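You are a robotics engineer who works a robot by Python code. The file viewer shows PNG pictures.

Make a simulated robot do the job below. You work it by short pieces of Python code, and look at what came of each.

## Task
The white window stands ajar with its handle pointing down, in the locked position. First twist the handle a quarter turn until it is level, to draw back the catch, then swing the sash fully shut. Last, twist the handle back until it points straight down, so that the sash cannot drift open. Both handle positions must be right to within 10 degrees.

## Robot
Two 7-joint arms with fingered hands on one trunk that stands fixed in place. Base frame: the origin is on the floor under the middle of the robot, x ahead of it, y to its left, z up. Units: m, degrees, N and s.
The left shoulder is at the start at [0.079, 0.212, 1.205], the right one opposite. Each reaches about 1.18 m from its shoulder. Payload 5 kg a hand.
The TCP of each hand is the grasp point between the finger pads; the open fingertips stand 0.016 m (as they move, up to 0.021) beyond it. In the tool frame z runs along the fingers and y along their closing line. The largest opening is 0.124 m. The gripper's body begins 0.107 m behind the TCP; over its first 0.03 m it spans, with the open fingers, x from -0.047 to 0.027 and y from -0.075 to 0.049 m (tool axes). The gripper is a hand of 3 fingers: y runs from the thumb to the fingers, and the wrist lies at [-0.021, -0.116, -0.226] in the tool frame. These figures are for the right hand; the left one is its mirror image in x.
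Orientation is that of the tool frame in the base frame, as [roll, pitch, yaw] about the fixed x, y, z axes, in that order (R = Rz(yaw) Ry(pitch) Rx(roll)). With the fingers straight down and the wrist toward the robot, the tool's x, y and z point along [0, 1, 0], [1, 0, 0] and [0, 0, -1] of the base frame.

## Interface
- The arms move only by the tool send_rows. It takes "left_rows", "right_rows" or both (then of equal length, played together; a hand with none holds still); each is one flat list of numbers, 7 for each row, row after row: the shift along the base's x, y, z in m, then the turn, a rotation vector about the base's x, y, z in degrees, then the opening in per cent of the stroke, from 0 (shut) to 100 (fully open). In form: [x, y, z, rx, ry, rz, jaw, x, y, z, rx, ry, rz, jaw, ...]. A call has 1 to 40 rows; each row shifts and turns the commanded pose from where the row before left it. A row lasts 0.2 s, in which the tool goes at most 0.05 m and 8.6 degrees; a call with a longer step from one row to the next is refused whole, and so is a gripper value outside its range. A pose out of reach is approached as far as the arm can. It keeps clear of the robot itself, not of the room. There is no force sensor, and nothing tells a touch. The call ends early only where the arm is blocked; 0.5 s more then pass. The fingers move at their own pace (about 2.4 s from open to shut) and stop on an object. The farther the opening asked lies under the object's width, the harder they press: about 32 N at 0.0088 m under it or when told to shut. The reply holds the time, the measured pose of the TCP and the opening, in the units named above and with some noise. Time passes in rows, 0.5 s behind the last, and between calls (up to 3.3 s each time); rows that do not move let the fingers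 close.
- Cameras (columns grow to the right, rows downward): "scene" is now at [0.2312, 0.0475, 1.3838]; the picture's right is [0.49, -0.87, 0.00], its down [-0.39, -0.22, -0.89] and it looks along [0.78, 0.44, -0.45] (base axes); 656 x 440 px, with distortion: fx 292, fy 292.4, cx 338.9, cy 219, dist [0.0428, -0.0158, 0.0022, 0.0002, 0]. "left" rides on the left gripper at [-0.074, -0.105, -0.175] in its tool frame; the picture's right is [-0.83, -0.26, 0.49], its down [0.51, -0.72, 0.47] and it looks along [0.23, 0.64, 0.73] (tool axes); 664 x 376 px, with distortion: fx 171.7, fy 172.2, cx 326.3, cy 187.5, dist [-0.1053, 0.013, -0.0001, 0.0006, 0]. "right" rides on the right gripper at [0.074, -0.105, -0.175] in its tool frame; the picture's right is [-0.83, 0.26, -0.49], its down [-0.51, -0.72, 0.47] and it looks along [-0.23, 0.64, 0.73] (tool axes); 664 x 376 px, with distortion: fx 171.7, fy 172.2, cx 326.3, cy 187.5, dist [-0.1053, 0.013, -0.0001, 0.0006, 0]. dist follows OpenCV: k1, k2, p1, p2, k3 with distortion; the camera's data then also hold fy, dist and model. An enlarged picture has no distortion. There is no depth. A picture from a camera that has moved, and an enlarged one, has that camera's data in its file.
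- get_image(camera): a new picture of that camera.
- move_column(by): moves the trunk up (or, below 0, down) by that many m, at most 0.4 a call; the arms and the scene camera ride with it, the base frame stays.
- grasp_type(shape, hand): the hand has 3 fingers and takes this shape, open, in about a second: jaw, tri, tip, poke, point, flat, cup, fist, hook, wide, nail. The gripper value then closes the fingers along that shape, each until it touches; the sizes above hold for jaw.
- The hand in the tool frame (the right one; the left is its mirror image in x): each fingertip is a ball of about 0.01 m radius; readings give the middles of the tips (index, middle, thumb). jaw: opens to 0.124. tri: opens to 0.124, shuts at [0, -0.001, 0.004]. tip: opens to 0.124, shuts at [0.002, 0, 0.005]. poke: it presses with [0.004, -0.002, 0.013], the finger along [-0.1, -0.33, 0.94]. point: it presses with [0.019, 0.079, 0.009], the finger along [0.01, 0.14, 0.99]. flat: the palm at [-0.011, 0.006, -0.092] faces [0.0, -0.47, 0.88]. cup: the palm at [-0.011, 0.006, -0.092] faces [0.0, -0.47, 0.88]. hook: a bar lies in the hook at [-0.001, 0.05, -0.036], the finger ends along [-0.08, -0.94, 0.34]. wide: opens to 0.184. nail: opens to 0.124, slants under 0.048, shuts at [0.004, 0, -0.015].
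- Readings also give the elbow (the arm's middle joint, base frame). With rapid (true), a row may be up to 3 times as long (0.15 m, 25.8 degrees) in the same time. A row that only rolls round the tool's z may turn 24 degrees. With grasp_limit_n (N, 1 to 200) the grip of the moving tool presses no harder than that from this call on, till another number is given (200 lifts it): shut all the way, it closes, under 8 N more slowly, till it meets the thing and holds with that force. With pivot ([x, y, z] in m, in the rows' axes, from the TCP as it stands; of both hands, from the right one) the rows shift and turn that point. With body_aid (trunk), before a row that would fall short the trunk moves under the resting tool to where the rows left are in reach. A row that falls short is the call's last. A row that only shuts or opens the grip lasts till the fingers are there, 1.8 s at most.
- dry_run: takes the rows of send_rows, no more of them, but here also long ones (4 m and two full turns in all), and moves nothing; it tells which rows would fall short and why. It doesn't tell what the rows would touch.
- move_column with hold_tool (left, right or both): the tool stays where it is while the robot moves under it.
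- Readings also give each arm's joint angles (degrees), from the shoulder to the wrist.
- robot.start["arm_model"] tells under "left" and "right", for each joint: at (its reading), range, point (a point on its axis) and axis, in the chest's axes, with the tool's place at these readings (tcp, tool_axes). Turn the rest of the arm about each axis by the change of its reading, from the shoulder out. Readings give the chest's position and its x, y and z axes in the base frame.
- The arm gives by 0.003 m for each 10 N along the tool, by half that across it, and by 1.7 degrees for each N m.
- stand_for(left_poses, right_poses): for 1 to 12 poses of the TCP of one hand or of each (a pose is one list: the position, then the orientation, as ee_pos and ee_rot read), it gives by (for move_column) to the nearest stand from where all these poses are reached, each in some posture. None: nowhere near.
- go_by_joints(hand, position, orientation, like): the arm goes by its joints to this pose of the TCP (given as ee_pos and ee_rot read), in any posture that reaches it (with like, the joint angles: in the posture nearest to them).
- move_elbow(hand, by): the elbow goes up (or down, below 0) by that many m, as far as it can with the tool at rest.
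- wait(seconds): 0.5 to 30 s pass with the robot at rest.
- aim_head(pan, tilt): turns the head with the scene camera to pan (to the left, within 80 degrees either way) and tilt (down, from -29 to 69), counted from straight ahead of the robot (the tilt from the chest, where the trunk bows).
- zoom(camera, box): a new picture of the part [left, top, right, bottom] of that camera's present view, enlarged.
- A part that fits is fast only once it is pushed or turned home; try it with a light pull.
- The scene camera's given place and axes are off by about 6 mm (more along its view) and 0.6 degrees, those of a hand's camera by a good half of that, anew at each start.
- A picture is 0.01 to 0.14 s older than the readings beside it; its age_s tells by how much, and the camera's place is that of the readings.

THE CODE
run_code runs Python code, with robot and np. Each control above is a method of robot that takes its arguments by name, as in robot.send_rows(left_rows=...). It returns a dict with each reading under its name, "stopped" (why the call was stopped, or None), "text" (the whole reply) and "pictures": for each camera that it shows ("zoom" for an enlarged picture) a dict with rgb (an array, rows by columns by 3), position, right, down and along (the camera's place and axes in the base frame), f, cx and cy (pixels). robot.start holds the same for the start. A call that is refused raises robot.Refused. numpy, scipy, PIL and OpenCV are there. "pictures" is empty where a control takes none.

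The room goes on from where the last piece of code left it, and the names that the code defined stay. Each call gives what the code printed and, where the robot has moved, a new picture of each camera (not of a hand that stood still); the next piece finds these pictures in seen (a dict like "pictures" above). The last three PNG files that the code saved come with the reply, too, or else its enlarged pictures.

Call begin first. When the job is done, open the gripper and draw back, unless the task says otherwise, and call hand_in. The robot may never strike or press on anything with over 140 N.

Request:
begin()

```text
The code runs in /workdir/runs/start0.
time: 0.0
left_ee_pos: [0.4925, 0.4532, 1.4573]
left_ee_rot: [-179.9, 0.1, 90.0]
left_finger_gap: 0.1238
left_shape: jaw
left_fingertips: [[-0.0093, 0.0706, 0.0042], [0.0165, 0.0718, 0.0047], [0.0004, -0.072, 0.0019]]
left_joint angles: [42.1, 114.0, 33.3, 104.5, 112.6, -90.7, 26.4]
left_elbow: [0.0639, 0.6398, 1.4197]
right_ee_pos: [0.7067, -0.1303, 1.4983]
right_ee_rot: [180.0, 0.0, 90.0]
right_finger_gap: 0.1236
right_shape: jaw
right_fingertips: [[0.0091, 0.0717, 0.0045], [-0.0166, 0.0713, 0.0053], [0.0007, -0.0717, 0.0022]]
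right_joint angles: [147.8, 31.9, -62.6, 84.2, -100.5, 111.4, -131.5]
right_elbow: [0.4425, -0.4394, 1.42]
trunk travel left (down, up): [-0.4, 0.163]
chest position: [0.0616, 0.0006, 1.2155]
chest axes: [[0.8687, 0.0002, -0.4954], [-0.0002, 1.0, 0.0], [0.4954, 0.0001, 0.8687]]
head pan, tilt: [29.3, 26.6]
at 0 s; pictures: scene, right, left
```

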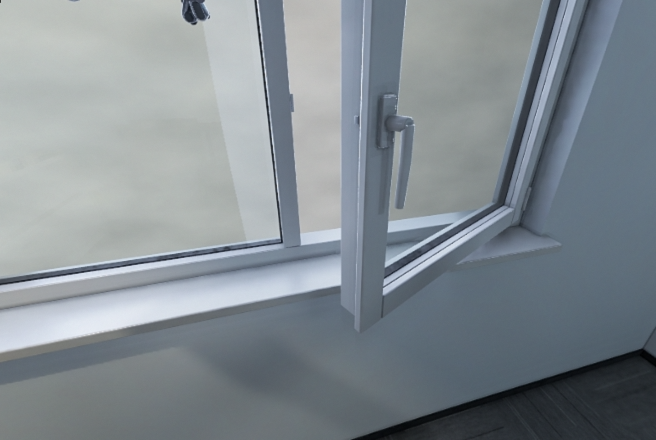

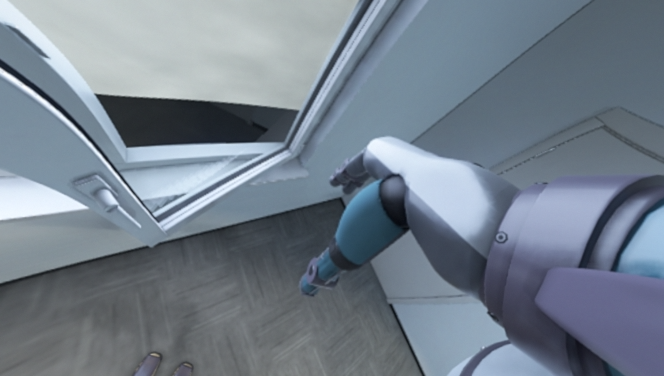

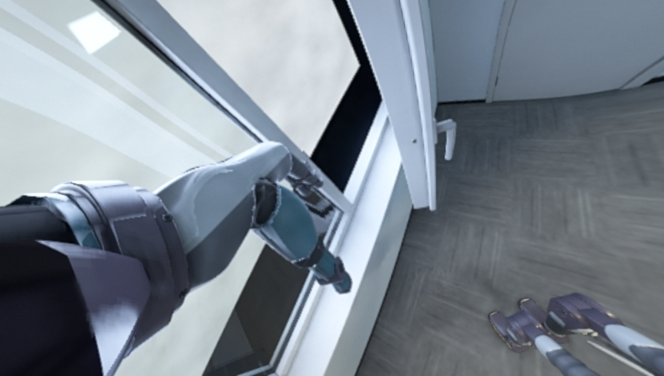

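```python
import json
s=robot.start
print(s.keys())
print(s['text'])
print(s['arm_model'])
for k,v in s['pictures'].items():
    print(k,{a:(b if a!='rgb' else b.shape) for a,b in v.items()})
z1=robot.zoom(camera='scene',box=[320,60,480,240])
z2=robot.zoom(camera='right',box=[50,130,210,260])
z3=robot.zoom(camera='left',box=[380,80,500,220])
for z in (z1,z2,z3):
    print({a:(b if a!='rgb' else b.shape) for a,b in z['pictures']['zoom'].items()})
```

```text
dict_keys(['stopped', 'text', 'time', 'left_ee_pos', 'left_ee_rot', 'left_finger_gap', 'left_shape', 'left_fingertips', 'left_joint angles', 'left_elbow', 'right_ee_pos', 'right_ee_rot', 'right_finger_gap', 'right_shape', 'right_fingertips', 'right_joint angles', 'right_elbow', 'trunk travel left (down, up)', 'chest position', 'chest axes', 'head pan, tilt', 'pictures', 'arm_model'])
time: 0.0
left_ee_pos: [0.4925, 0.4532, 1.4573]
left_ee_rot: [-179.9, 0.1, 90.0]
left_finger_gap: 0.1238
left_shape: jaw
left_fingertips: [[-0.0093, 0.0706, 0.0042], [0.0165, 0.0718, 0.0047], [0.0004, -0.072, 0.0019]]
left_joint angles: [42.1, 114.0, 33.3, 104.5, 112.6, -90.7, 26.4]
left_elbow: [0.0639, 0.6398, 1.4197]
right_ee_pos: [0.7067, -0.1303, 1.4983]
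right_ee_rot: [180.0, 0.0, 90.0]
right_finger_gap: 0.1236
right_shape: jaw
right_fingertips: [[0.0091, 0.0717, 0.0045], [-0.0166, 0.0713, 0.0053], [0.0007, -0.0717, 0.0022]]
right_joint angles: [147.8, 31.9, -62.6, 84.2, -100.5, 111.4, -131.5]
right_elbow: [0.4425, -0.4394, 1.42]
trunk travel left (down, up): [-0.4, 0.163]
chest position: [0.0616, 0.0006, 1.2155]
chest axes: [[0.8687, 0.0002, -0.4954], [-0.0002, 1.0, 0.0], [0.4954, 0.0001, 0.8687]]
head pan, tilt: [29.3, 26.6]
{'left': {'at': [42.12, 114.0, 33.26, 104.47, 112.64, -90.69, 26.4], 'range': [[-66.0, 170.0], [-23.0, 147.0], [-147.0, 147.0], [2.0, 144.0], [-164.0, 164.0], [-115.0, 115.0], [-172.0, 172.0]], 'point': [[0.02, 0.1279, 0.0], [0.02, 0.2117, 0.0], [-0.0192, 0.3428, 0.0433], [-0.1003, 0.6408, 0.1778], [-0.0587, 0.6078, 0.3136], [0.0444, 0.4744, 0.5621], [0.0949, 0.4744, 0.5403]], 'axis': [[0.0, -1.0, 0.0], [0.7417, 0.0, 0.6707], [0.2728, -0.9136, -0.3016], [0.9191, 0.3401, -0.1988], [-0.3433, 0.4442, -0.8275], [-0.1755, -0.8959, -0.4081], [-0.9185, -0.0002, 0.3955]], 'slides': [False, False, False, False, False, False, False], 'tcp': [0.2567, 0.4531, 0.4236], 'tool_axes': [[-0.0003, 1.0, -0.0003], [0.8686, 0.0004, 0.4955], [0.4955, -0.0001, -0.8686]]}, 'right': {'at': [147.75, 31.92, -62.65, 84.17, -100.51, 111.43, -131.53], 'range': [[-66.0, 170.0], [-23.0, 147.0], [-147.0, 147.0], [2.0, 144.0], [-164.0, 164.0], [-115.0, 115.0], [-172.0, 172.0]], 'point': [[0.02, -0.128, 0.0], [0.02, -0.2117, 0.0], [0.085, -0.2876, 0.103], [0.2317, -0.4376, 0.3665], [0.2355, -0.3609, 0.4904], [0.2081, -0.1518, 0.7042], [0.2586, -0.1518, 0.6824]], 'axis': [[0.0, -1.0, 0.0], [0.8457, 0.0, -0.5336], [0.4529, -0.5288, 0.7178], [-0.8808, -0.39, 0.2685], [-0.0912, 0.6962, 0.712], [-0.2961, 0.6637, -0.6869], [0.9184, 0.0002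, -0.3957]], 'slides': [False, False, False, False, False, False, False], 'tcp': [0.4204, -0.1304, 0.5657], 'tool_axes': [[0.0002, 1.0, 0.0008], [0.8687, -0.0006, 0.4953], [0.4953, 0.0006, -0.8687]]}}
scene {'position': array([0.2312, 0.0475, 1.3838]), 'right': array([ 0.4897, -0.8719,  0.    ]), 'down': array([-0.3906, -0.2194, -0.8941]), 'along': array([ 0.7795,  0.4378, -0.448 ]), 'f': 292.0, 'cx': 338.9, 'cy': 219.0, 'fy': 292.4, 'dist': array([ 0.0428, -0.0158,  0.0022,  0.0002,  0.    ]), 'model': 'radial', 'age_s': 0.041, 'rgb': (440, 656, 3)}
right {'position': array([ 0.6023, -0.0557,  1.674 ]), 'right': array([ 0.2617, -0.8306,  0.4915]), 'down': array([-0.7217, -0.5065, -0.4718]), 'along': array([ 0.6409, -0.2312, -0.732 ]), 'f': 171.7, 'cx': 326.3, 'cy': 187.5, 'fy': 172.2, 'dist': array([-1.053e-01,  1.300e-02, -1.000e-04,  6.000e-04,  0.000e+00]), 'model': 'radial', 'age_s': 0.021, 'rgb': (376, 664, 3)}
left {'position': array([0.3894, 0.3803, 1.6307]), 'right': array([-0.2618, -0.8302, -0.4922]), 'down': array([-0.7231,  0.5065, -0.4697]), 'along': array([ 0.6392,  0.233 , -0.7329]), 'f': 171.7, 'cx': 326.3, 'cy': 187.5, 'fy': 172.2, 'dist': array([-1.053e-01,  1.300e-02, -1.000e-04,  6.000e-04,  0.000e+00]), 'model': 'radial', 'age_s': 0.055, 'rgb': (376, 664, 3)}
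{'position': array([0.2312, 0.0475, 1.3838]), 'right': array([ 0.4897, -0.8719,  0.    ]), 'down': array([-0.3906, -0.2194, -0.8941]), 'along': array([ 0.7795,  0.4378, -0.448 ]), 'f': 725.6, 'cx': 177.7, 'cy': 391.5, 'age_s': 0.041, 'rgb': (444, 656, 3)}
{'position': array([ 0.6023, -0.0557,  1.674 ]), 'right': array([ 0.2617, -0.8306,  0.4915]), 'down': array([-0.7217, -0.5065, -0.4718]), 'along': array([ 0.6409, -0.2312, -0.732 ]), 'f': 392.6, 'cx': 875.2, 'cy': 166.3, 'age_s': 0.021, 'rgb': (377, 664, 3)}
{'position': array([0.3894, 0.3803, 1.6307]), 'right': array([-0.2618, -0.8302, -0.4922]), 'down': array([-0.7231,  0.5065, -0.4697]), 'along': array([ 0.6392,  0.233 , -0.7329]), 'f': 395.2, 'cx': 32.8, 'cy': 292.0, 'age_s': 0.055, 'rgb': (377, 664, 3)}
at 0 s; pictures: 002_zoom.png, 003_zoom.png, 004_zoom.png
```

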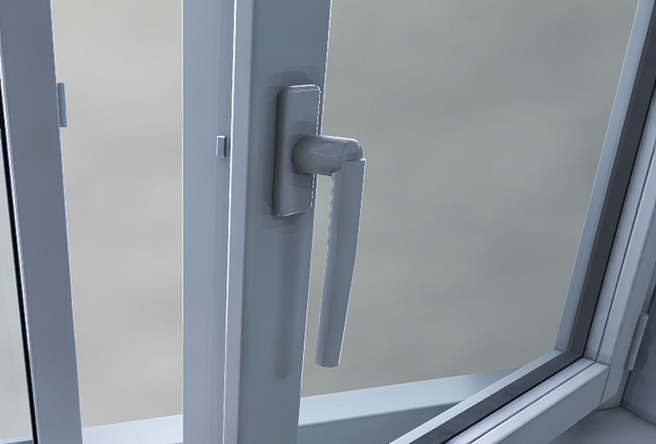

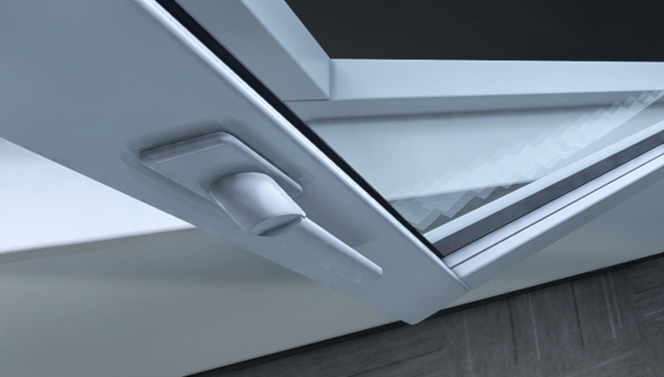

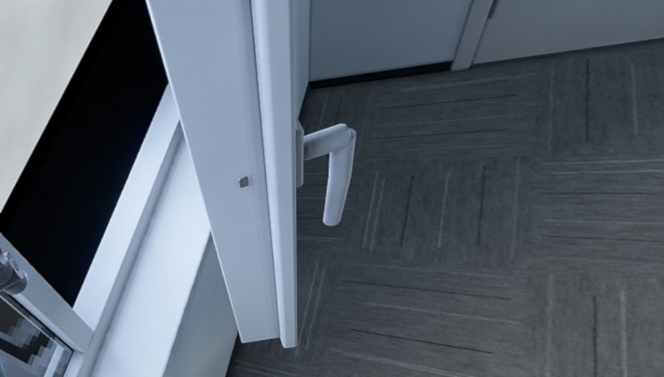

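```python
import cv2
from scipy.spatial.transform import Rotation as Rot
from PIL import Image
np.set_printoptions(precision=4,suppress=True)
def ray(p,u,v):
    if 'dist' in p:
        K=np.array([[p['f'],0,p['cx']],[0,p.get('fy',p['f']),p['cy']],[0,0,1]])
        xy=cv2.undistortPointsIter(np.array([[[u,v]]],float),K,np.array(p['dist']),None,None,(3,100,1e-9))[0,0]
    else:
        xy=[(u-p['cx'])/p['f'],(v-p['cy'])/p['f']]
    d=p['right']*xy[0]+p['down']*xy[1]+p['along']
    return np.array(p['position']),d/np.linalg.norm(d)
def proj(p,X):
    X=np.atleast_2d(X)-p['position']
    c=np.stack([X@p['right'],X@p['down'],X@p['along']],1)
    K=np.array([[p['f'],0,p['cx']],[0,p.get('fy',p['f']),p['cy']],[0,0,1]])
    return cv2.projectPoints(c,np.zeros(3),np.zeros(3),K,np.array(p.get('dist',np.zeros(5)),float))[0][:,0]
def tri(obs):
    A=np.zeros((3,3));b=np.zeros(3);rs=[]
    for p,u,v in obs:
        o,d=ray(p,u,v);M=np.eye(3)-np.outer(d,d);A+=M;b+=M@o;rs.append((o,M))
    X=np.linalg.solve(A,b)
    return X,np.array([np.linalg.norm(M@(X-o)) for o,M in rs])
def onplane(p,u,v,n,d0):
    o,d=ray(p,u,v);n=np.array(n,float);return o+d*(d0-o@n)/(d@n)
S0=s['pictures'];Z1,Z2,Z3=[z['pictures']['zoom'] for z in (z1,z2,z3)]
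print('tip',tri([(Z1,328,364),(Z2,377,275),(Z3,331,222)]))
print('hub end',tri([(Z1,354,152),(Z2,279,223),(Z3,351,135)]))
print('sash bottom corner',tri([(S0['scene'],360,332),(Z2,414,324),(Z3,293,347)]))
print('catch',tri([(Z1,221,146),(Z3,243,181)]))
print('plate top',tri([(Z1,318,88),(Z2,222,133)]))
print('plate top left',tri([(Z1,288,88),(Z2,141,156)]))
print('hinge side corner',tri([(S0['scene'],516,222),(S0['right'],296,157)]))
for k in S0: Image.fromarray(S0[k]['rgb']).resize((S0[k]['rgb'].shape[1]*2,S0[k]['rgb'].shape[0]*2),Image.LANCZOS).save(f's_{k}.png')
```

```text
tip (array([0.6375, 0.1687, 1.1917]), array([0.0039, 0.0027, 0.0041]))
hub end (array([0.632 , 0.1652, 1.3195]), array([0.0047, 0.0026, 0.0056]))
sash bottom corner (array([0.6256, 0.2218, 0.9109]), array([0.0027, 0.0022, 0.0028]))
catch (array([0.6455, 0.2517, 1.3185]), array([0.0018, 0.0018]))
plate top (array([0.659 , 0.1969, 1.3536]), array([0.0006, 0.0006]))
plate top left (array([0.6355, 0.2051, 1.3543]), array([0.0002, 0.0002]))
hinge side corner (array([ 1.3651, -0.0461,  0.8991]), array([0.0025, 0.0025]))
at 0 s; pictures: s_scene.png, s_right.png, s_left.png
```

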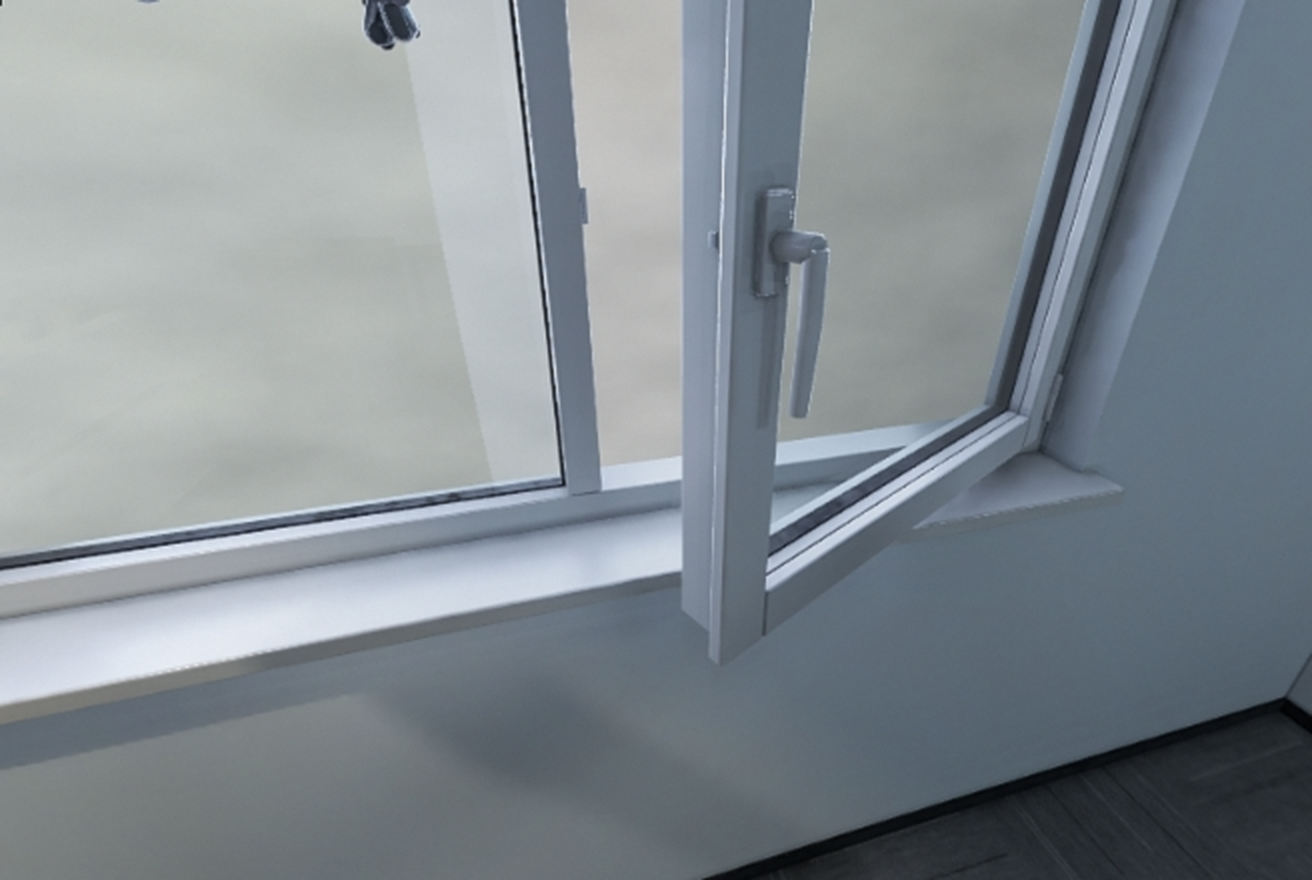

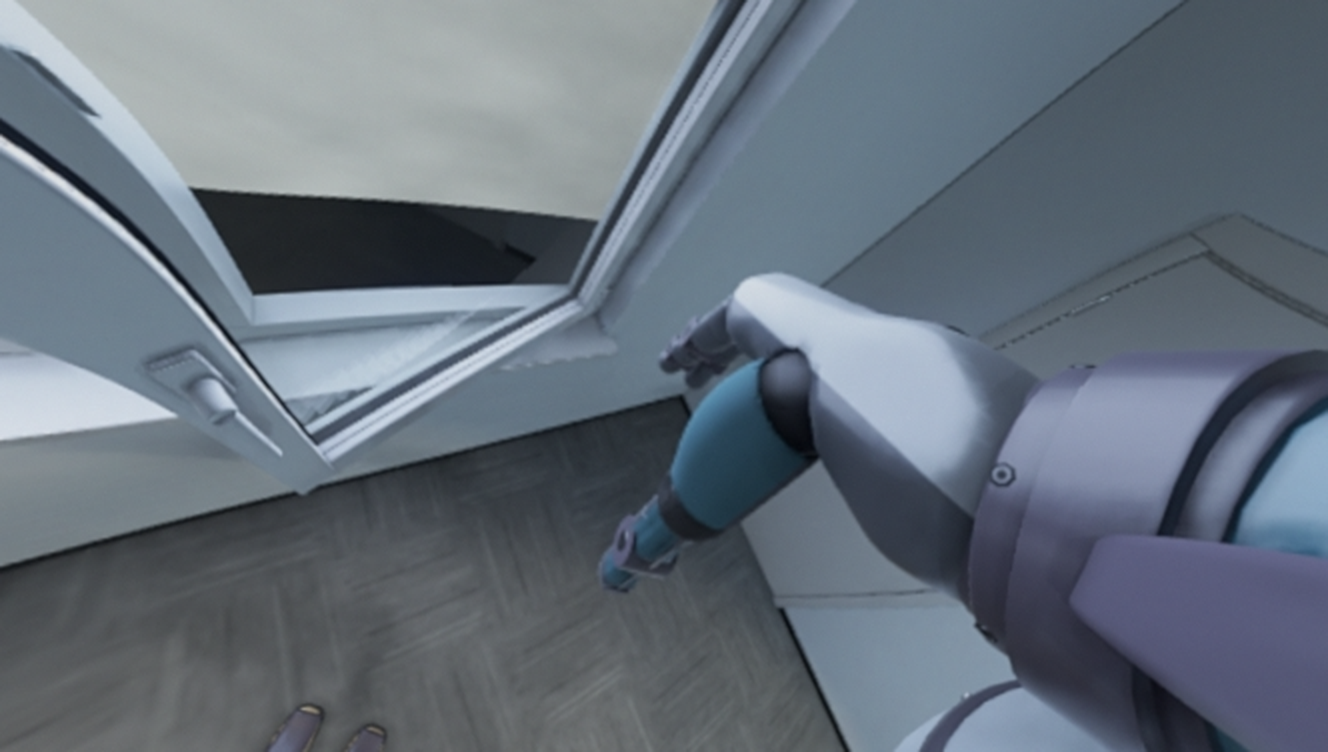

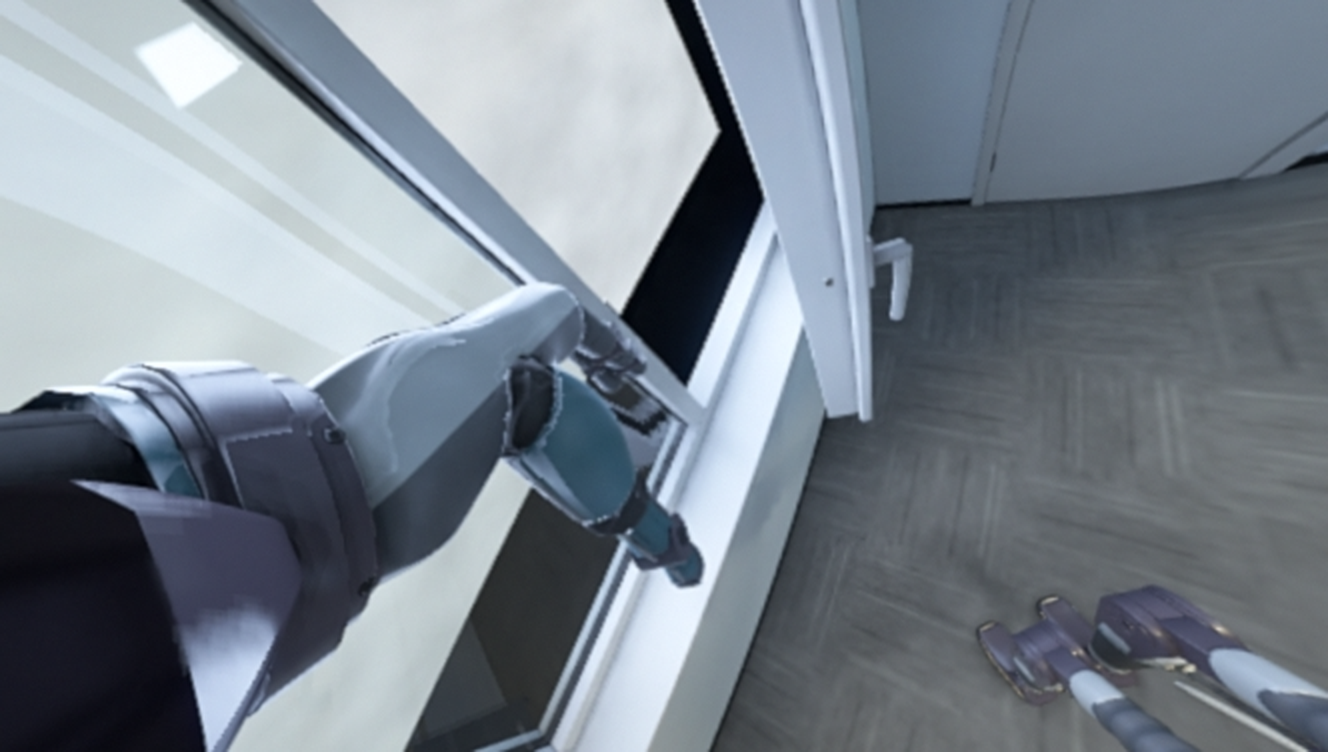

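```python
sc=S0['scene']
a=onplane(sc,706/2,879/2,[0,0,1],0.0);b=onplane(sc,1282/2,710/2,[0,0,1],0.0)
print(a,b,np.degrees(np.arctan2(*(b-a)[1::-1])))
a=onplane(sc,0/2,706/2,[0,0,1],0.87);b=onplane(sc,1122/2,488/2,[0,0,1],0.87)
print(a,b,np.degrees(np.arctan2(*(b-a)[1::-1])))
a=onplane(sc,720/2,664/2,[0,0,1],0.91);b=onplane(sc,1035/2,448/2,[0,0,1],0.91)
print(a,b,np.degrees(np.arctan2(*(b-a)[1::-1])))
z4=robot.zoom(camera='scene',box=[460,160,580,280])
z5=robot.zoom(camera='right',box=[250,110,340,200])
z6=robot.zoom(camera='scene',box=[240,190,420,340])
Z4,Z5,Z6=[z['pictures']['zoom'] for z in (z4,z5,z6)]
```

```text
[0.8749 0.3414 0.    ] [ 2.0168 -0.825   0.    ] -45.60660266286803
[0.2648 0.8542 0.87  ] [ 1.3264 -0.1795  0.87  ] -44.2367479662019
[0.6297 0.2221 0.91  ] [ 1.3262 -0.0465  0.91  ] -21.083041889933707
at 0 s; pictures: 005_zoom.png, 006_zoom.png, 007_zoom.png
```

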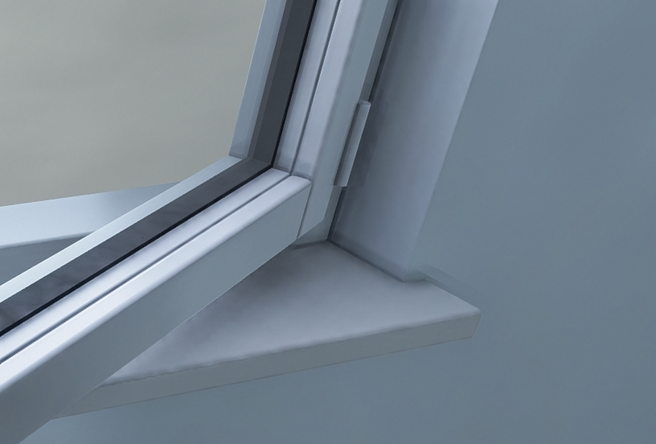

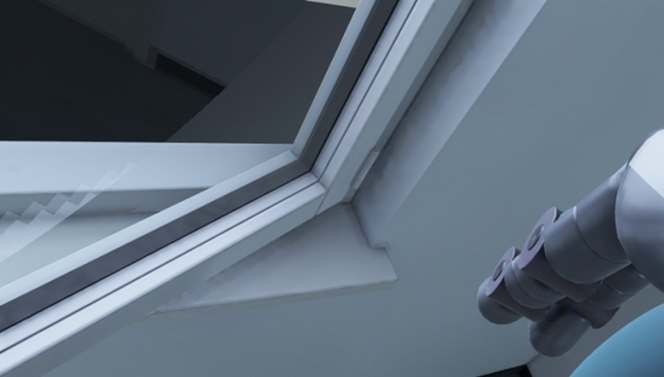

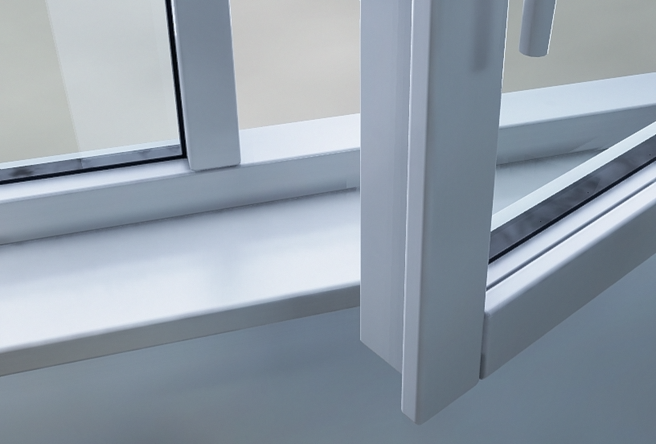

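```python
print('hinge top',tri([(Z4,365,103),(Z5,374,152)]))
print('hinge bot',tri([(Z4,340,185),(Z5,354,187)]))
print('rail top right',tri([(Z4,311,181),(Z5,326,189)]))
print('rail bottom right',tri([(Z4,298,238),(Z5,315,214)]))
print('sill corner',tri([(Z4,480,311),(Z5,397,279)]))
print('sill back corner',tri([(Z4,328,240),(Z5,351,204)]))
print('rail top left',tri([(Z6,486,314),(Z2,453,268)]))
print('rail bottom left',tri([(Z6,480,377),(Z2,470,290)]))
print('corner',tri([(Z6,417,423),(Z2,414,324),(Z3,294,347)]))
print('mullion bottom right',tri([(Z6,240,165),(Z2,330,99)]))
print('mullion bottom right',tri([(Z6,240,165),(Z3,96,333)]))
print('keeper',tri([(Z1,62,83),(S0['right'],20/2,53/2)]))
```

```text
hinge top (array([ 1.3399, -0.0508,  1.0391]), array([0.0007, 0.0007]))
hinge bot (array([ 1.3494, -0.0519,  0.9545]), array([0.0009, 0.0009]))
rail top right (array([ 1.2953, -0.0231,  0.9745]), array([0.0006, 0.0006]))
rail bottom right (array([ 1.2991, -0.0263,  0.9156]), array([0.0005, 0.0005]))
sill corner (array([ 1.3097, -0.1793,  0.8764]), array([0.0002, 0.0002]))
sill back corner (array([ 1.3926, -0.0605,  0.8784]), array([0.0017, 0.0017]))
rail top left (array([0.6895, 0.2062, 0.9709]), array([0.0075, 0.0075]))
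rail bottom left (array([0.6803, 0.1973, 0.9185]), array([0.0008, 0.0008]))
corner (array([0.6251, 0.2212, 0.9101]), array([0.0021, 0.0012, 0.0021]))
mullion bottom right (array([0.8295, 0.5159, 0.9186]), array([0., 0.]))
mullion bottom right (array([0.8151, 0.5047, 0.9297]), array([0.0001, 0.0001]))
keeper (array([0.8296, 0.5098, 1.337 ]), array([0., 0.]))
at 0 s; pictures: none, as the robot has not moved
```

```python
from scipy.optimize import least_squares
AM=s['arm_model']
def fk(hand,q,st):
    m=AM[hand];R=np.eye(3);t=np.zeros(3);pts=[]
    for i in range(7):
        a=np.array(m['axis'][i]);p=np.array(m['point'][i])
        pts.append(R@p+t)
        Ri=Rot.from_rotvec(a/np.linalg.norm(a)*np.radians(q[i]-m['at'][i])).as_matrix()
        t=R@(p-Ri@p)+t;R=R@Ri
    C=np.array(st['chest axes']).T;c=np.array(st['chest position'])
    return C@(R@np.array(m['tcp'])+t)+c, C@R@np.array(m['tool_axes']).T, np.array([C@p+c for p in pts])
def eul(R): return Rot.from_matrix(R).as_euler('xyz',degrees=True)
def mat(e): return Rot.from_euler('xyz',e,degrees=True).as_matrix()
p,R,pts=fk('right',s['right_joint angles'],s);print(p,eul(R));print(pts)
def ik(hand,P,Rt,q0,st,w=0.002,qref=None):
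    rg=np.array(AM[hand]['range']);qref=np.array(q0 if qref is None else qref)
    def f(q):
        p,R,_=fk(hand,q,st)
        return np.r_[(p-P)*100,Rot.from_matrix(R@Rt.T).as_rotvec()*30,w*(q-qref)]
    r=least_squares(f,np.clip(q0,rg[:,0]+1,rg[:,1]-1),bounds=(rg[:,0],rg[:,1]))
    return r.x,np.linalg.norm(r.fun[:6])
H=np.array([1.345,-0.051,0]);ang0=-20.1
def frame(ang):
    a=np.radians(ang);t=np.array([np.cos(a),np.sin(a),0]);n=np.array([-np.sin(a),np.cos(a),0]);return t,n
t0,n0=frame(ang0);up=np.array([0,0,1.])
hub=np.array([0.634,0.170,1.319])
def pose(sw,tw,back=0,r=0.08):
    Rz=Rot.from_euler('z',-sw,degrees=True).as_matrix()
    Rt=Rot.from_rotvec(-n0*np.radians(tw)).as_matrix()
    P=hub+Rt@(-up*r)-n0*back
    R=Rt@np.stack([up,t0,n0],1)
    return H+Rz@(P-H),Rz@R
print(pose(0,90))
rng=np.random.default_rng(0)
rg=np.array(AM['right']['range'])
P,R=pose(0,0,0.12)
sols=[]
for i in range(25):
    q,e=ik('right',P,R,rng.uniform(rg[:,0],rg[:,1]),s,w=0.0005)
    if e<0.05: sols.append(q);print(q.round(0),fk('right',q,s)[2][3])
```

```text
[ 0.7066 -0.1291  1.4995] [179.9039  -0.0824  90.0326]
[[ 0.079  -0.1274  1.2056]
 [ 0.079  -0.2111  1.2056]
 [ 0.1865 -0.2869  1.263 ]
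 [ 0.4444 -0.4368  1.4195]
 [ 0.5088 -0.36    1.5253]
 [ 0.5904 -0.1509  1.7248]
 [ 0.6235 -0.1508  1.6809]]
(array([0.7091, 0.1425, 1.319 ]), array([[-0.9391,  0.    ,  0.3437],
       [ 0.3437, -0.    ,  0.9391],
       [ 0.    ,  1.    , -0.    ]]))
at 0 s; pictures: none, as the robot has not moved
```

```python
for args in [(0,0,0.12),(0,0,0),(0,90,0),(25,90,0),(25,0,0)]:
    P,R=pose(*args);print(args,P,eul(R))
    out=[]
    for i in range(12):
        q,e=ik('right',P,R,rng.uniform(rg[:,0],rg[:,1]),s,w=0.0005)
        out.append((e,q))
    out.sort(key=lambda x:x[0])
    for e,q in out[:5]: print('  ',round(e,3),q.round(0),fk('right',q,s)[2][3])
poses=[list(pose(*a)[0])+list(eul(pose(*a)[1])) for a in [(0,0,0.08),(0,0,0),(0,45,0),(0,90,0),(12,90,0),(25,90,0),(25,45,0),(25,0,0),(25,0,0.08)]]
print(robot.stand_for(right_poses=[[float(x) for x in p] for p in poses])['text'])
```

```text
solution.py:74: UserWarning: Gimbal lock detected. Setting third angle to zero since it is not possible to uniquely determine all angles.
(0, 0, 0.12) [0.5928 0.0573 1.239 ] [-110.1  -90.     0. ]
   1.194 [  61.   11.  -23.  144. -162.   74.  -73.] [ 0.35   -0.2924  0.8181]
   1.195 [109.  49. -76. 144.   5. -60. 170.] [ 0.4119 -0.552   1.1495]
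   1.195 [106.  49. -73. 144.   6. -61. 167.] [ 0.4117 -0.5493  1.1342]
   1.195 [102.  48. -69. 144.   7. -61. 164.] [ 0.4112 -0.5449  1.1137]
   1.196 [ 80.  38. -46. 144.  13. -64. 142.] [ 0.3988 -0.4838  0.9742]
(0, 0, 0) [0.634 0.17  1.239] [-110.1  -90.     0. ]
   0.0 [ 82.  20. -51. 134.   4. -70. 137.] [ 0.4553 -0.3483  0.9415]
   0.0 [ 55. -14. -26. 134.   3. -73.  89.] [ 0.3066 -0.0783  0.8046]
   0.421 [-66. 147.  98. 134.   3. -68. 172.] [ 0.4981 -0.4417  1.1688]
   3.48 [  73.   12.  -37.  133. -164.   70.  -63.] [ 0.4246 -0.2932  0.8831]
   3.48 [  73.   12.  -37.  133. -164.   70.  -63.] [ 0.4248 -0.2934  0.8833]
(0, 90, 0) [0.7091 0.1425 1.319 ] [ 90.    0.  159.9]
   0.0 [ 76.  17. -32. 110. -67.  14. 128.] [ 0.4374 -0.3297  0.9094]
   0.0 [ 65. -23.   1. 110.  78. -58. -45.] [ 0.3655 -0.0247  0.8689]
   0.0 [105.  37. -72. 110.  82.  25.  -1.] [ 0.4714 -0.471   1.1128]
   0.0 [ 84.  26. -45. 110.   9.   6.  60.] [ 0.4537 -0.3981  0.9714]
   0.0 [ 65. -22.   1. 110.  78. -57. -45.] [ 0.3664 -0.0287  0.8675]
(25, 90, 0) [0.8505 0.3931 1.319 ] [ 90.   -0.  134.9]
   0.0 [ 80. -20. -31.  78.  15.  -2.   1.] [ 0.4419 -0.0303  0.9491]
   0.0 [126.   2. -98.  78. -52. -52. 141.] [ 0.5565 -0.1956  1.2502]
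   0.0 [ 81. -20. -31.  78.  12.  -2.   4.] [ 0.4425 -0.0312  0.9493]
   0.0 [ 89.  -9. -47.  78. 108.  14. -75.] [ 0.4944 -0.1066  0.9894]
   0.0 [ 84. -15. -38.  78. -63.  -6.  86.] [ 0.4652 -0.0642  0.9617]
(25, 0, 0) [0.794  0.4498 1.239 ] [-135.1  -90.     0. ]
   0.0 [ 144.  -17. -113.   80.   26.  -79. -156.] [ 0.4917 -0.0363  1.3769]
   0.0 [ 135.  -14. -104.   80.   16.  -83. -165.] [ 0.5197 -0.0578  1.3174]
   0.0 [ 88. -23. -56.  80. -35. -74. 145.] [0.4528 0.0032 0.9944]
   0.0 [ 88. -23. -56.  80. 145.  74. -35.] [0.4528 0.0032 0.9945]
   0.0 [ 129.  -13.  -98.   80.   10.  -84. -172.] [ 0.5316 -0.0665  1.2723]
by: 0.0
at 0 s; pictures: scene
```

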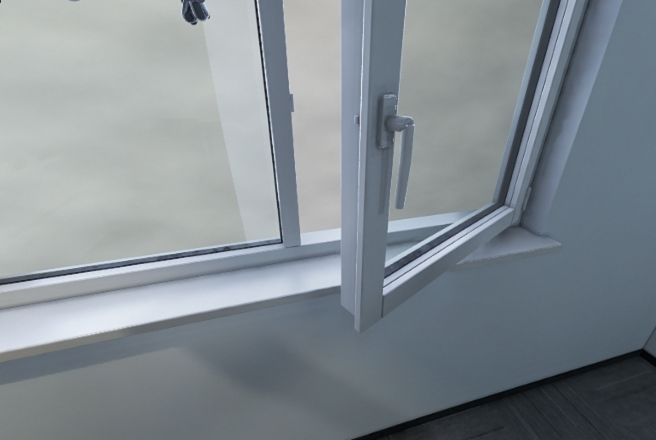

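```python
r=robot.move_column(by=0.12);print(r['text']);st=r
```

```text
time: 2.1
left_ee_pos: [0.4983, 0.4531, 1.5731]
left_ee_rot: [-179.7, -0.1, 90.0]
left_finger_gap: 0.1238
left_shape: jaw
left_fingertips: [[-0.0093, 0.0706, 0.0042], [0.0165, 0.0718, 0.0047], [0.0004, -0.072, 0.0019]]
left_joint angles: [27.0, 118.9, 27.1, 102.4, 114.7, -82.9, 23.9]
left_elbow: [0.026, 0.6233, 1.5803]
right_ee_pos: [0.7115, -0.1312, 1.6163]
right_ee_rot: [-179.9, -0.1, 90.0]
right_finger_gap: 0.1237
right_shape: jaw
right_fingertips: [[0.0091, 0.0717, 0.0045], [-0.0166, 0.0713, 0.0053], [0.0007, -0.0717, 0.0022]]
right_joint angles: [134.9, 31.2, -67.6, 79.6, -100.4, 106.4, -134.3]
right_elbow: [0.4049, -0.4312, 1.5558]
trunk travel left (down, up): [-0.52, 0.043]
chest position: [0.0209, -0.0003, 1.3428]
chest axes: [[0.9601, -0.0001, -0.2798], [0.0001, 1.0, 0.0], [0.2798, 0.0, 0.9601]]
head pan, tilt: [29.3, 26.6]
at 2 s; pictures: scene, right, left
```

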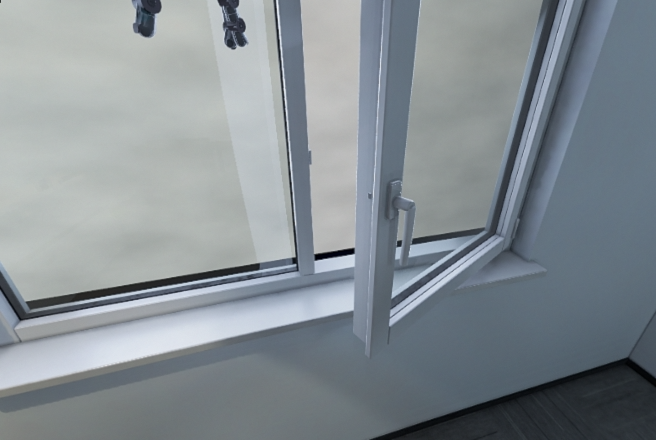

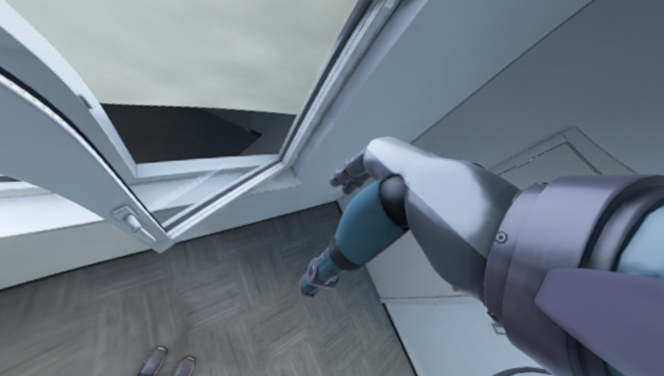

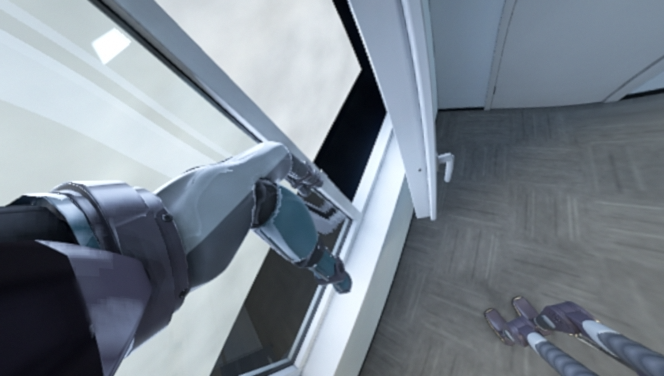

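```python
import warnings;warnings.filterwarnings('ignore')
S1=dict(seen)
def cur(hand,st): return np.array(st[hand+'_ee_pos']),mat(st[hand+'_ee_rot'])
def interp(P0,R0,P1,R1,dp=0.03,da=6,nmin=1):
    rv=Rot.from_matrix(R1@R0.T).as_rotvec()
    n=int(max(nmin,np.ceil(np.linalg.norm(P1-P0)/dp),np.ceil(np.degrees(np.linalg.norm(rv))/da)))
    return [(P0+(P1-P0)*k/n,Rot.from_rotvec(rv*k/n).as_matrix()@R0) for k in range(1,n+1)]
def torows(P0,R0,path,jaw):
    rows=[]
    for P,R in path:
        rows+=list(P-P0)+list(np.degrees(Rot.from_matrix(R@R0.T).as_rotvec()))+[jaw]
        P0,R0=P,R
    return [float(x) for x in rows]
P0,R0=cur('right',st)
path=interp(P0,R0,*pose(0,0,0.10))
print(len(path))
print(robot.dry_run(right_rows=torows(P0,R0,path,60))['text'])
full=path+[pose(0,0,b) for b in (0.05,0)]+[pose(0,t) for t in range(10,91,10)]+[pose(a,90) for a in range(5,26,5)]+[pose(25,t) for t in range(80,-1,-10)]+[pose(25,0,b) for b in (0.05,0.1)]
q=np.array(st['right_joint angles'])
for P,R in full:
    q,e=ik('right',P,R,q,st,w=0.003);print(round(e,3),q.round(0),fk('right',q,st)[2][3])
```

```text
16
every row is in reach
right fingertips at the last pose, as now bent (base frame): [[0.663, 0.057, 1.249], [0.664, 0.057, 1.224], [0.528, 0.104, 1.241]]
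0.0 [ 132.   34.  -66.   85.  -99.  103. -127.] [ 0.4088 -0.4511  1.5298]
0.0 [ 129.   36.  -64.   91.  -99.  100. -121.] [ 0.4084 -0.4694  1.5054]
0.0 [ 125.   39.  -62.   97.  -99.   96. -114.] [ 0.4065 -0.4865  1.4807]
0.0 [ 122.   41.  -61.  102. -100.   91. -108.] [ 0.4032 -0.5023  1.4557]
0.0 [ 118.   43.  -60.  107. -102.   87. -102.] [ 0.3987 -0.5167  1.4306]
0.0 [ 114.   45.  -59.  112. -104.   82.  -95.] [ 0.3932 -0.5295  1.4054]
0.0 [ 110.   47.  -59.  117. -108.   77.  -89.] [ 0.3871 -0.5405  1.3801]
0.0 [ 106.   48.  -58.  121. -112.   73.  -82.] [ 0.3809 -0.5492  1.3542]
0.0 [ 101.   49.  -58.  125. -118.   68.  -75.] [ 0.375  -0.5553  1.3271]
0.0 [  96.   50.  -57.  129. -126.   65.  -68.] [ 0.3698 -0.5582  1.2976]
0.0 [  90.   50.  -57.  132. -134.   62.  -61.] [ 0.3651 -0.5573  1.2645]
0.001 [  84.   49.  -56.  135. -144.   60.  -55.] [ 0.3599 -0.5521  1.2267]
0.001 [  77.   47.  -55.  136. -154.   58.  -49.] [ 0.3526 -0.5423  1.184 ]
0.001 [  68.   44.  -53.  137. -164.   56.  -45.] [ 0.3393 -0.5232  1.1279]
0.01 [  40.   20.  -28.  137. -164.   59.  -75.] [ 0.2547 -0.3602  0.9345]
0.004 [  28.    4.  -21.  137. -164.   55.  -91.] [ 0.1683 -0.2341  0.8754]
0.006 [  24.  -16.  -17.  132. -164.   58. -112.] [ 0.1349 -0.0712  0.8885]
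0.945 [  24.  -23.  -17.  127. -164.   56. -119.] [ 0.1305 -0.0157  0.9089]
0.0 [  25.  -19.  -18.  125. -162.   48. -124.] [ 0.1433 -0.0485  0.8981]
0.001 [  28.  -12.  -19.  122. -157.   39. -129.] [ 0.168  -0.1008  0.8884]
0.001 [  32.   -5.  -22.  119. -152.   29. -134.] [ 0.1991 -0.1592  0.8876]
0.001 [  36.    3.  -26.  116. -148.   20. -138.] [ 0.2358 -0.2221  0.8993]
0.001 [  42.   11.  -31.  112. -146.   10. -140.] [ 0.2752 -0.2835  0.9252]
0.001 [  49.   17.  -37.  109. -146.    0. -140.] [ 0.3124 -0.3341  0.9615]
0.001 [  55.   22.  -43.  106. -149.   -8. -140.] [ 0.3435 -0.3697  1.0007]
0.0 [  61.   25.  -48.  104. -152.  -15. -140.] [ 0.3684 -0.3928  1.0377]
0.0 [  66.   27.  -52.  101. -157.  -21. -140.] [ 0.3883 -0.4076  1.0714]
0.0 [  64.   19.  -49.   98. -159.  -15. -146.] [ 0.3971 -0.3415  1.044 ]
0.0 [  62.   10.  -46.   94. -162.  -11. -152.] [ 0.4004 -0.2697  1.0257]
0.0 [  62.    1.  -44.   87. -164.   -9. -159.] [ 0.4001 -0.1974  1.0203]
0.0 [  62.   -7.  -40.   79. -164.  -10. -168.] [ 0.3983 -0.1278  1.0293]
1.252 [  66.  -14.  -39.   67. -164.  -14. -172.] [ 0.4093 -0.0761  1.0626]
1.166 [  61.  -19.  -33.   67. -164.  -13. -172.] [ 0.377  -0.0403  1.0419]
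1.378 [  57.  -23.  -28.   68. -164.  -12. -172.] [ 0.3454 -0.0096  1.0274]
3.412 [  55.  -23.  -28.   68. -155.  -13. -172.] [ 0.3387 -0.0095  1.021 ]
5.392 [  55.  -23.  -30.   66. -146.  -16. -172.] [ 0.3346 -0.0089  1.0175]
7.235 [  55.  -23.  -32.   63. -135.  -21. -172.] [ 0.3346 -0.0076  1.0183]
8.81 [  57.  -23.  -37.   59. -120.  -28. -172.] [ 0.3429 -0.0051  1.0279]
0.007 [ 108.  -14. -112.   71.   -8.  -79. -172.] [ 0.4966 -0.0643  1.3356]
0.0 [ 106.  -14. -108.   72.   -4.  -79. -170.] [ 0.495  -0.0603  1.3235]
0.0 [ 104.  -15. -103.   72.   -0.  -79. -167.] [ 0.4931 -0.056   1.3125]
0.0 [ 105.  -10. -103.   83.   -1.  -85. -167.] [ 0.5047 -0.094   1.3179]
0.0 [ 105.   -6. -104.   93.   -1.  -91. -166.] [ 0.5121 -0.1275  1.3219]
at 2 s; pictures: scene
```

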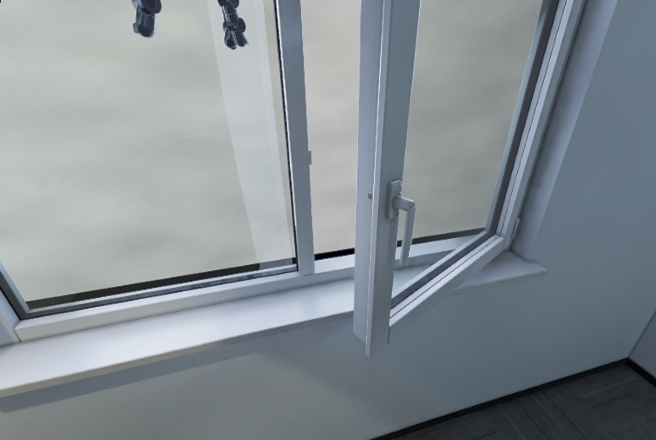

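```python
def pose2(sw,tw,back=0,r=0.08,sg=1,lean=0):
    Rz=Rot.from_euler('z',-sw,degrees=True).as_matrix()
    Rt=Rot.from_rotvec(-n0*np.radians(tw)).as_matrix()
    P=hub+Rt@(-up*r)-n0*back
    R=Rt@Rot.from_euler('z',lean,degrees=True).as_matrix()@np.stack([sg*up,sg*t0,n0],1)
    return H+Rz@(P-H),Rz@R
def wrapd(a): return (a+180)%360-180
def selfmotion(hand,P,R,st,n=30):
    rg=np.array(AM[hand]['range']);out=[]
    for i in range(n):
        q0=rng.uniform(rg[:,0],rg[:,1])
        q,e=ik(hand,P,R,q0,st,w=0.0005)
        if e<0.05: out.append(q)
    return out
def ikm(hand,P,Rt,q0,st):
    rg=np.array(AM[hand]['range']);mid=rg.mean(1);hw=(rg[:,1]-rg[:,0])/2
    def f(q):
        p,R,_=fk(hand,q,st)
        m=np.minimum(q-rg[:,0],rg[:,1]-q)
        return np.r_[(p-P)*100,Rot.from_matrix(R@Rt.T).as_rotvec()*30,0.002*(q-q0),0.005*np.maximum(0,30-m)]
    r=least_squares(f,np.clip(q0,rg[:,0]+1,rg[:,1]-1),bounds=(rg[:,0],rg[:,1]),max_nfev=30)
    return r.x,np.linalg.norm(r.fun[:6]),np.minimum(r.x-rg[:,0],rg[:,1]-r.x).min()
seq=[(0,0,0.08),(0,0,0),(0,22,0),(0,45,0),(0,68,0),(0,90,0),(12,90,0),(26,90,0),(26,68,0),(26,45,0),(26,22,0),(26,0,0),(26,0,0.08)]
import time;T=time.time()
for hand in ('right','left'):
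  for sg in (1,-1):
    for nm,stt in (('low',s),('high',st)):
        sols=selfmotion(hand,*pose2(0,0,0.08,sg=sg),stt,8)
        best=None;done=[]
        for q0 in sols:
            key=(np.sign(q0[5]),np.sign(q0[6]))
            if key in done: continue
            done.append(key)
            q=q0;ms=[];qs=[];es=[]
            for a in seq:
                q,e,m=ikm(hand,*pose2(*a,sg=sg),q,stt);ms.append(m);qs.append(q);es.append(e)
            print(hand,sg,nm,'err',round(max(es),2),'margins',np.round(ms),'\n    ',qs[1].round(),qs[5].round(),qs[7].round(),qs[11].round())
print(time.time()-T)
```

```text
right 1 low err 0.0 margins [ 2. 10. 14. 21. 28. 34. 31. 18. 16. 14.  9.  2.  9.] 
     [ 74.  14. -44. 134.   4. -71. 126.] [ 81.  23. -40. 110. -32.   7.  98.] [ 97.  -5. -58.  76. -72. -24. 116.] [ 96. -21. -63.  77. -28. -78. 153.]
right 1 low err 5.03 margins [ 2. 10. 14.  7.  0.  0.  0.  0.  0.  0.  5.  4. 10.] 
     [ 149.   27. -117.  134.   -0.  -68. -152.] [ 159.   21. -142.  110.  -67.  -77. -172.] [ 155.  -17. -147.   73.  -24.  -71. -172.] [ 143.  -19. -113.   77.   26.  -79. -157.]
right 1 high err 0.01 margins [ 2.  0. 21. 30. 37. 34. 42. 21. 18. 14. 10.  4. 11.] 
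     [ 98.  33. -99. 127. 164.  63.   7.] [ 111.   33. -113.  101.   88.   58.    3.] [ 97.  -2. -93.  65. 108.  49. -32.] [ 74. -19. -67.  68. 144.  69. -17.]
right 1 high err 5.77 margins [ 9. 17. 17. 10.  1.  0.  0.  0.  0.  0.  4.  3.  9.] 
     [ 121.   25. -123.  127.  -17.  -70. -149.] [ 133.   15. -147.  101.  -72.  -86. -172.] [ 122.  -17. -147.   57.  -37.  -72. -172.] [ 114.  -20. -116.   68.   14.  -77. -156.]
right 1 high err 0.01 margins [ 9. 17. 23. 30. 37. 40. 24.  0.  0.  3.  5.  2. 10.] 
     [ 41.  10. -39. 127.  -1. -52. 113.] [ 55.  17. -35. 101. -29.  22.  83.] [ 61. -23. -26.  65. -24.  14.  32.] [ 71. -21. -62.  68. 140.  66. -21.]
right -1 low err 26.3 margins [13.  4.  4.  3.  3.  3.  0.  0.  0.  0.  0.  0.  0.] 
     [-42. 143.  74. 107.  23.  40. -14.] [-27. 144.  78. 108. -61.  36.  -1.] [ -45.  147.   90.  108. -105.   33.   37.] [-56. 147.  90. 109.  21.   5. -17.]
right -1 low err 0.0 margins [30. 37. 39. 38. 36. 35. 34. 17. 20. 22. 22. 22. 30.] 
     [ 83.  17. -33. 107. -64.  63.  54.] [108.  23. -44. 108. -97.  80.   8.] [ 127.   -6.  -70.   69. -118.   65.   33.] [108.  -1. -67.  75. -80.  22.  63.]
right -1 low err 5.43 margins [16. 20. 13.  4.  0.  0.  0.  0.  1. 10. 21. 24. 33.] 
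     [ 150.   33. -122.  107. -139.  -46.  152.] [ 170.   27. -133.  108. -164.  -17.  108.] [ 170.  -21. -147.   65. -164.  -20.  156.] [ 133.    1. -102.   75. -127.  -12.  142.]
right -1 high err 0.01 margins [30. 28. 30. 29. 30. 32. 29. 18. 20. 21. 20. 18. 30.] 
     [ 54.   5. -21. 101. -76.  80.  44.] [  76.   18.  -37.  108. -110.   83.   -3.] [ 103.   -5.  -72.   68. -126.   59.   32.] [ 83.  -5. -62.  66. -69.  25.  38.]
right -1 high err 28.04 margins [7. 0. 0. 0. 0. 0. 0. 0. 0. 0. 0. 0. 0.] 
     [-63. 147.  66. 101.  26.  45. -27.] [-44. 147.  65. 108. -62.  23.  -8.] [ -66.  147.   87.  107. -113.   30.   38.] [-66. 147.  78. 107.  54.  10. -50.]
left 1 low err 0.0 margins [ 9. 10. 14. 21. 28. 27. 30. 37. 32. 28. 24. 23. 12.] 
     [ 67.  -6. -31. 134. -59. -96. -74.] [ 78.   4. -40. 108. -98. -88.  29.] [ 72.  29. -19. 107. -63. -59.  57.] [ 86.  72. -44. 121.  12. -54. -21.]
left 1 low err 13.62 margins [ 9. 10. 14. 11.  0.  0.  0.  0. 11.  0.  0.  0.  0.] 
     [ 67.  -6. -31. 134. 121.  96. 106.] [ 63. -23. -17. 126.  96.  48. 172.] [ 76. -23.  27. 107. 139.   6. 171.] [ 74.  70. -41. 121. 164.  51. 172.]
left 1 high err 18.69 margins [16. 16. 21.  0.  0.  0.  0.  0. 12.  8.  0.  0.  0.] 
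     [ 41.   2. -33. 128. 120.  88. 125.] [ 37. -23. -10. 127. 107.  35. 172.] [ 56. -23.  32.  98. 164. -10. 150.] [ 55.  65. -41. 115. 164.  47. 172.]
left 1 high err 14.47 margins [7. 4. 0. 0. 0. 0. 0. 0. 0. 0. 0. 0. 0.] 
     [ 147.    7. -143.  128. -133.  108. -118.] [ 155.   -7. -147.  108. -111.  115.  -43.] [ 135.   26. -147.   95. -164.  114.  -49.] [ 142.   66. -132.  114. -164.   49. -172.]
left 1 high err 0.0 margins [16. 16. 21. 29. 30. 26. 38. 46. 41. 36. 32. 29. 18.] 
     [ 41.   2. -33. 128. -60. -88. -56.] [  54.    4.  -39.  100. -105.  -89.   45.] [ 52.  29. -23.  98. -76. -60.  75.] [ 64.  69. -50. 115.  -7. -48.  -8.]
30.220563173294067
at 2 s; pictures: none, as the robot has not moved
```

```python
Pg,Rg=pose2(0,0,0.14,sg=-1)
qg,e,m=ikm('right',Pg,Rg,np.array([60,20,-30,107,-76,80,44.]),st);print(qg.round(),e,m,Pg,eul(Rg))
q0=np.array(st['right_joint angles'])
box=np.array([[x,y,z] for x in (-0.04,0.035) for y in (-0.085,0.092) for z in (-0.16,0.02)]+[[0.074,-0.105,-0.175]])
dS=0.4227
for k in np.linspace(0,1,11):
    p,R,pts=fk('right',q0+(qg-q0)*k,st)
    B=p+box@R.T
    print(round(k,1),p,'clear',round((dS-B@n0).min(),3),'elbow',pts[3],'wrist',pts[5])
```

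```text
[ 50.  22. -18. 111. -62.  78.  44.] 0.0001626895288254054 33.1799267709508 [0.5859 0.0385 1.239 ] [-69.9  90.    0. ]
0.0 [ 0.7105 -0.131   1.6163] clear 0.237 elbow [ 0.4077 -0.4315  1.5537] wrist [ 0.5957 -0.1528  1.8422]
0.1 [ 0.7174 -0.0704  1.5547] clear 0.182 elbow [ 0.4374 -0.4256  1.5005] wrist [ 0.6253 -0.1393  1.7816]
0.2 [ 0.7141 -0.0183  1.5026] clear 0.14 elbow [ 0.4593 -0.4199  1.443 ] wrist [ 0.6476 -0.1307  1.7209]
0.3 [0.7048 0.0234 1.4594] clear 0.111 elbow [ 0.4727 -0.4144  1.3824] wrist [ 0.6633 -0.1269  1.6604]
0.4 [0.6926 0.0536 1.4233] clear 0.093 elbow [ 0.4772 -0.409   1.3199] wrist [ 0.6732 -0.1278  1.6006]
0.5 [0.6797 0.0724 1.3915] clear 0.083 elbow [ 0.4725 -0.4038  1.257 ] wrist [ 0.6774 -0.133   1.5415]
0.6 [0.6663 0.0807 1.3614] clear 0.081 elbow [ 0.4584 -0.3988  1.1948] wrist [ 0.6764 -0.1425  1.4831]
0.7 [0.6517 0.0798 1.3311] clear 0.09 elbow [ 0.4353 -0.3939  1.135 ] wrist [ 0.6701 -0.1557  1.4255]
0.8 [0.6344 0.0715 1.3   ] clear 0.108 elbow [ 0.4034 -0.3891  1.0787] wrist [ 0.6583 -0.1722  1.369 ]
0.9 [0.6127 0.0573 1.2687] clear 0.133 elbow [ 0.3632 -0.3844  1.0273] wrist [ 0.6408 -0.1915  1.3137]
1.0 [0.5859 0.0385 1.239 ] clear 0.165 elbow [ 0.3155 -0.3797  0.982 ] wrist [ 0.6172 -0.213   1.2604]
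at 2 s; pictures: none, as the robot has not moved
```

```python
def show(r,hand='right'):
    print('t',r['time'],'stopped',r['stopped'],hand,r[hand+'_ee_pos'],r[hand+'_ee_rot'],'gap',r[hand+'_finger_gap'],'q',r[hand+'_joint angles'],'elbow',r[hand+'_elbow'])
P0,R0=cur('right',st)
r=robot.send_rows(right_rows=torows(P0,R0,interp(P0,R0,P0-0.08*n0,R0),100));show(r);st=r
Pg,Rg=pose2(0,0,0.2,sg=-1)
qg,e,m=ikm('right',Pg,Rg,np.array([50,28,-20,111,-60,78,44.]),st);print(qg.round(),e,m)
r=robot.go_by_joints(hand='right',position=[float(x) for x in Pg],orientation=[-69.9+0,90,0] if np.allclose(mat([-69.9,90,0]),Rg,atol=1e-3) else [float(x) for x in eul(Rg)],like=[float(x) for x in qg]);print(r['text']);st=r
print(cur('right',st)[1],Rg)
```

```text
t 3.3 stopped None right [0.678, -0.204, 1.6176] [-179.9, -0.1, 89.9] gap 0.1237 q [139.6, 40.4, -73.5, 84.6, -94.1, 103.7, -136.5] elbow [0.3555, -0.4958, 1.5604]
[ 47.  29. -15. 113. -55.  79.  42.] 6.777255803100494e-05 30.88638131971082
time: 7.2
left_ee_pos: [0.4936, 0.4536, 1.575]
left_ee_rot: [180.0, -0.1, 90.0]
left_finger_gap: 0.1238
left_shape: jaw
left_fingertips: [[-0.0093, 0.0706, 0.0042], [0.0165, 0.0718, 0.0047], [0.0004, -0.072, 0.0019]]
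left_joint angles: [27.3, 118.8, 27.1, 102.5, 114.7, -82.9, 24.0]
left_elbow: [0.0207, 0.6246, 1.5817]
right_ee_pos: [0.5664, -0.0192, 1.239]
right_ee_rot: [-14.4, 90.0, 55.4]
right_finger_gap: 0.1238
right_shape: jaw
right_fingertips: [[0.0091, 0.0717, 0.0045], [-0.0166, 0.0713, 0.0053], [0.0007, -0.0717, 0.0022]]
right_joint angles: [87.1, 58.7, -75.9, 113.3, -11.0, 53.5, 1.8]
right_elbow: [0.3032, -0.6021, 1.2536]
trunk travel left (down, up): [-0.52, 0.043]
chest position: [0.0179, 0.0005, 1.3413]
chest axes: [[0.9602, 0.0, -0.2792], [0.0, 1.0, 0.0001], [0.2792, -0.0001, 0.9602]]
head pan, tilt: [29.3, 26.6]
[[ 0.     -0.9385  0.3453]
 [ 0.      0.3453  0.9385]
 [-1.      0.      0.    ]] [[ 0.     -0.9391  0.3437]
 [ 0.      0.3437  0.9391]
 [-1.      0.      0.    ]]
at 7 s; pictures: scene, right, left
```

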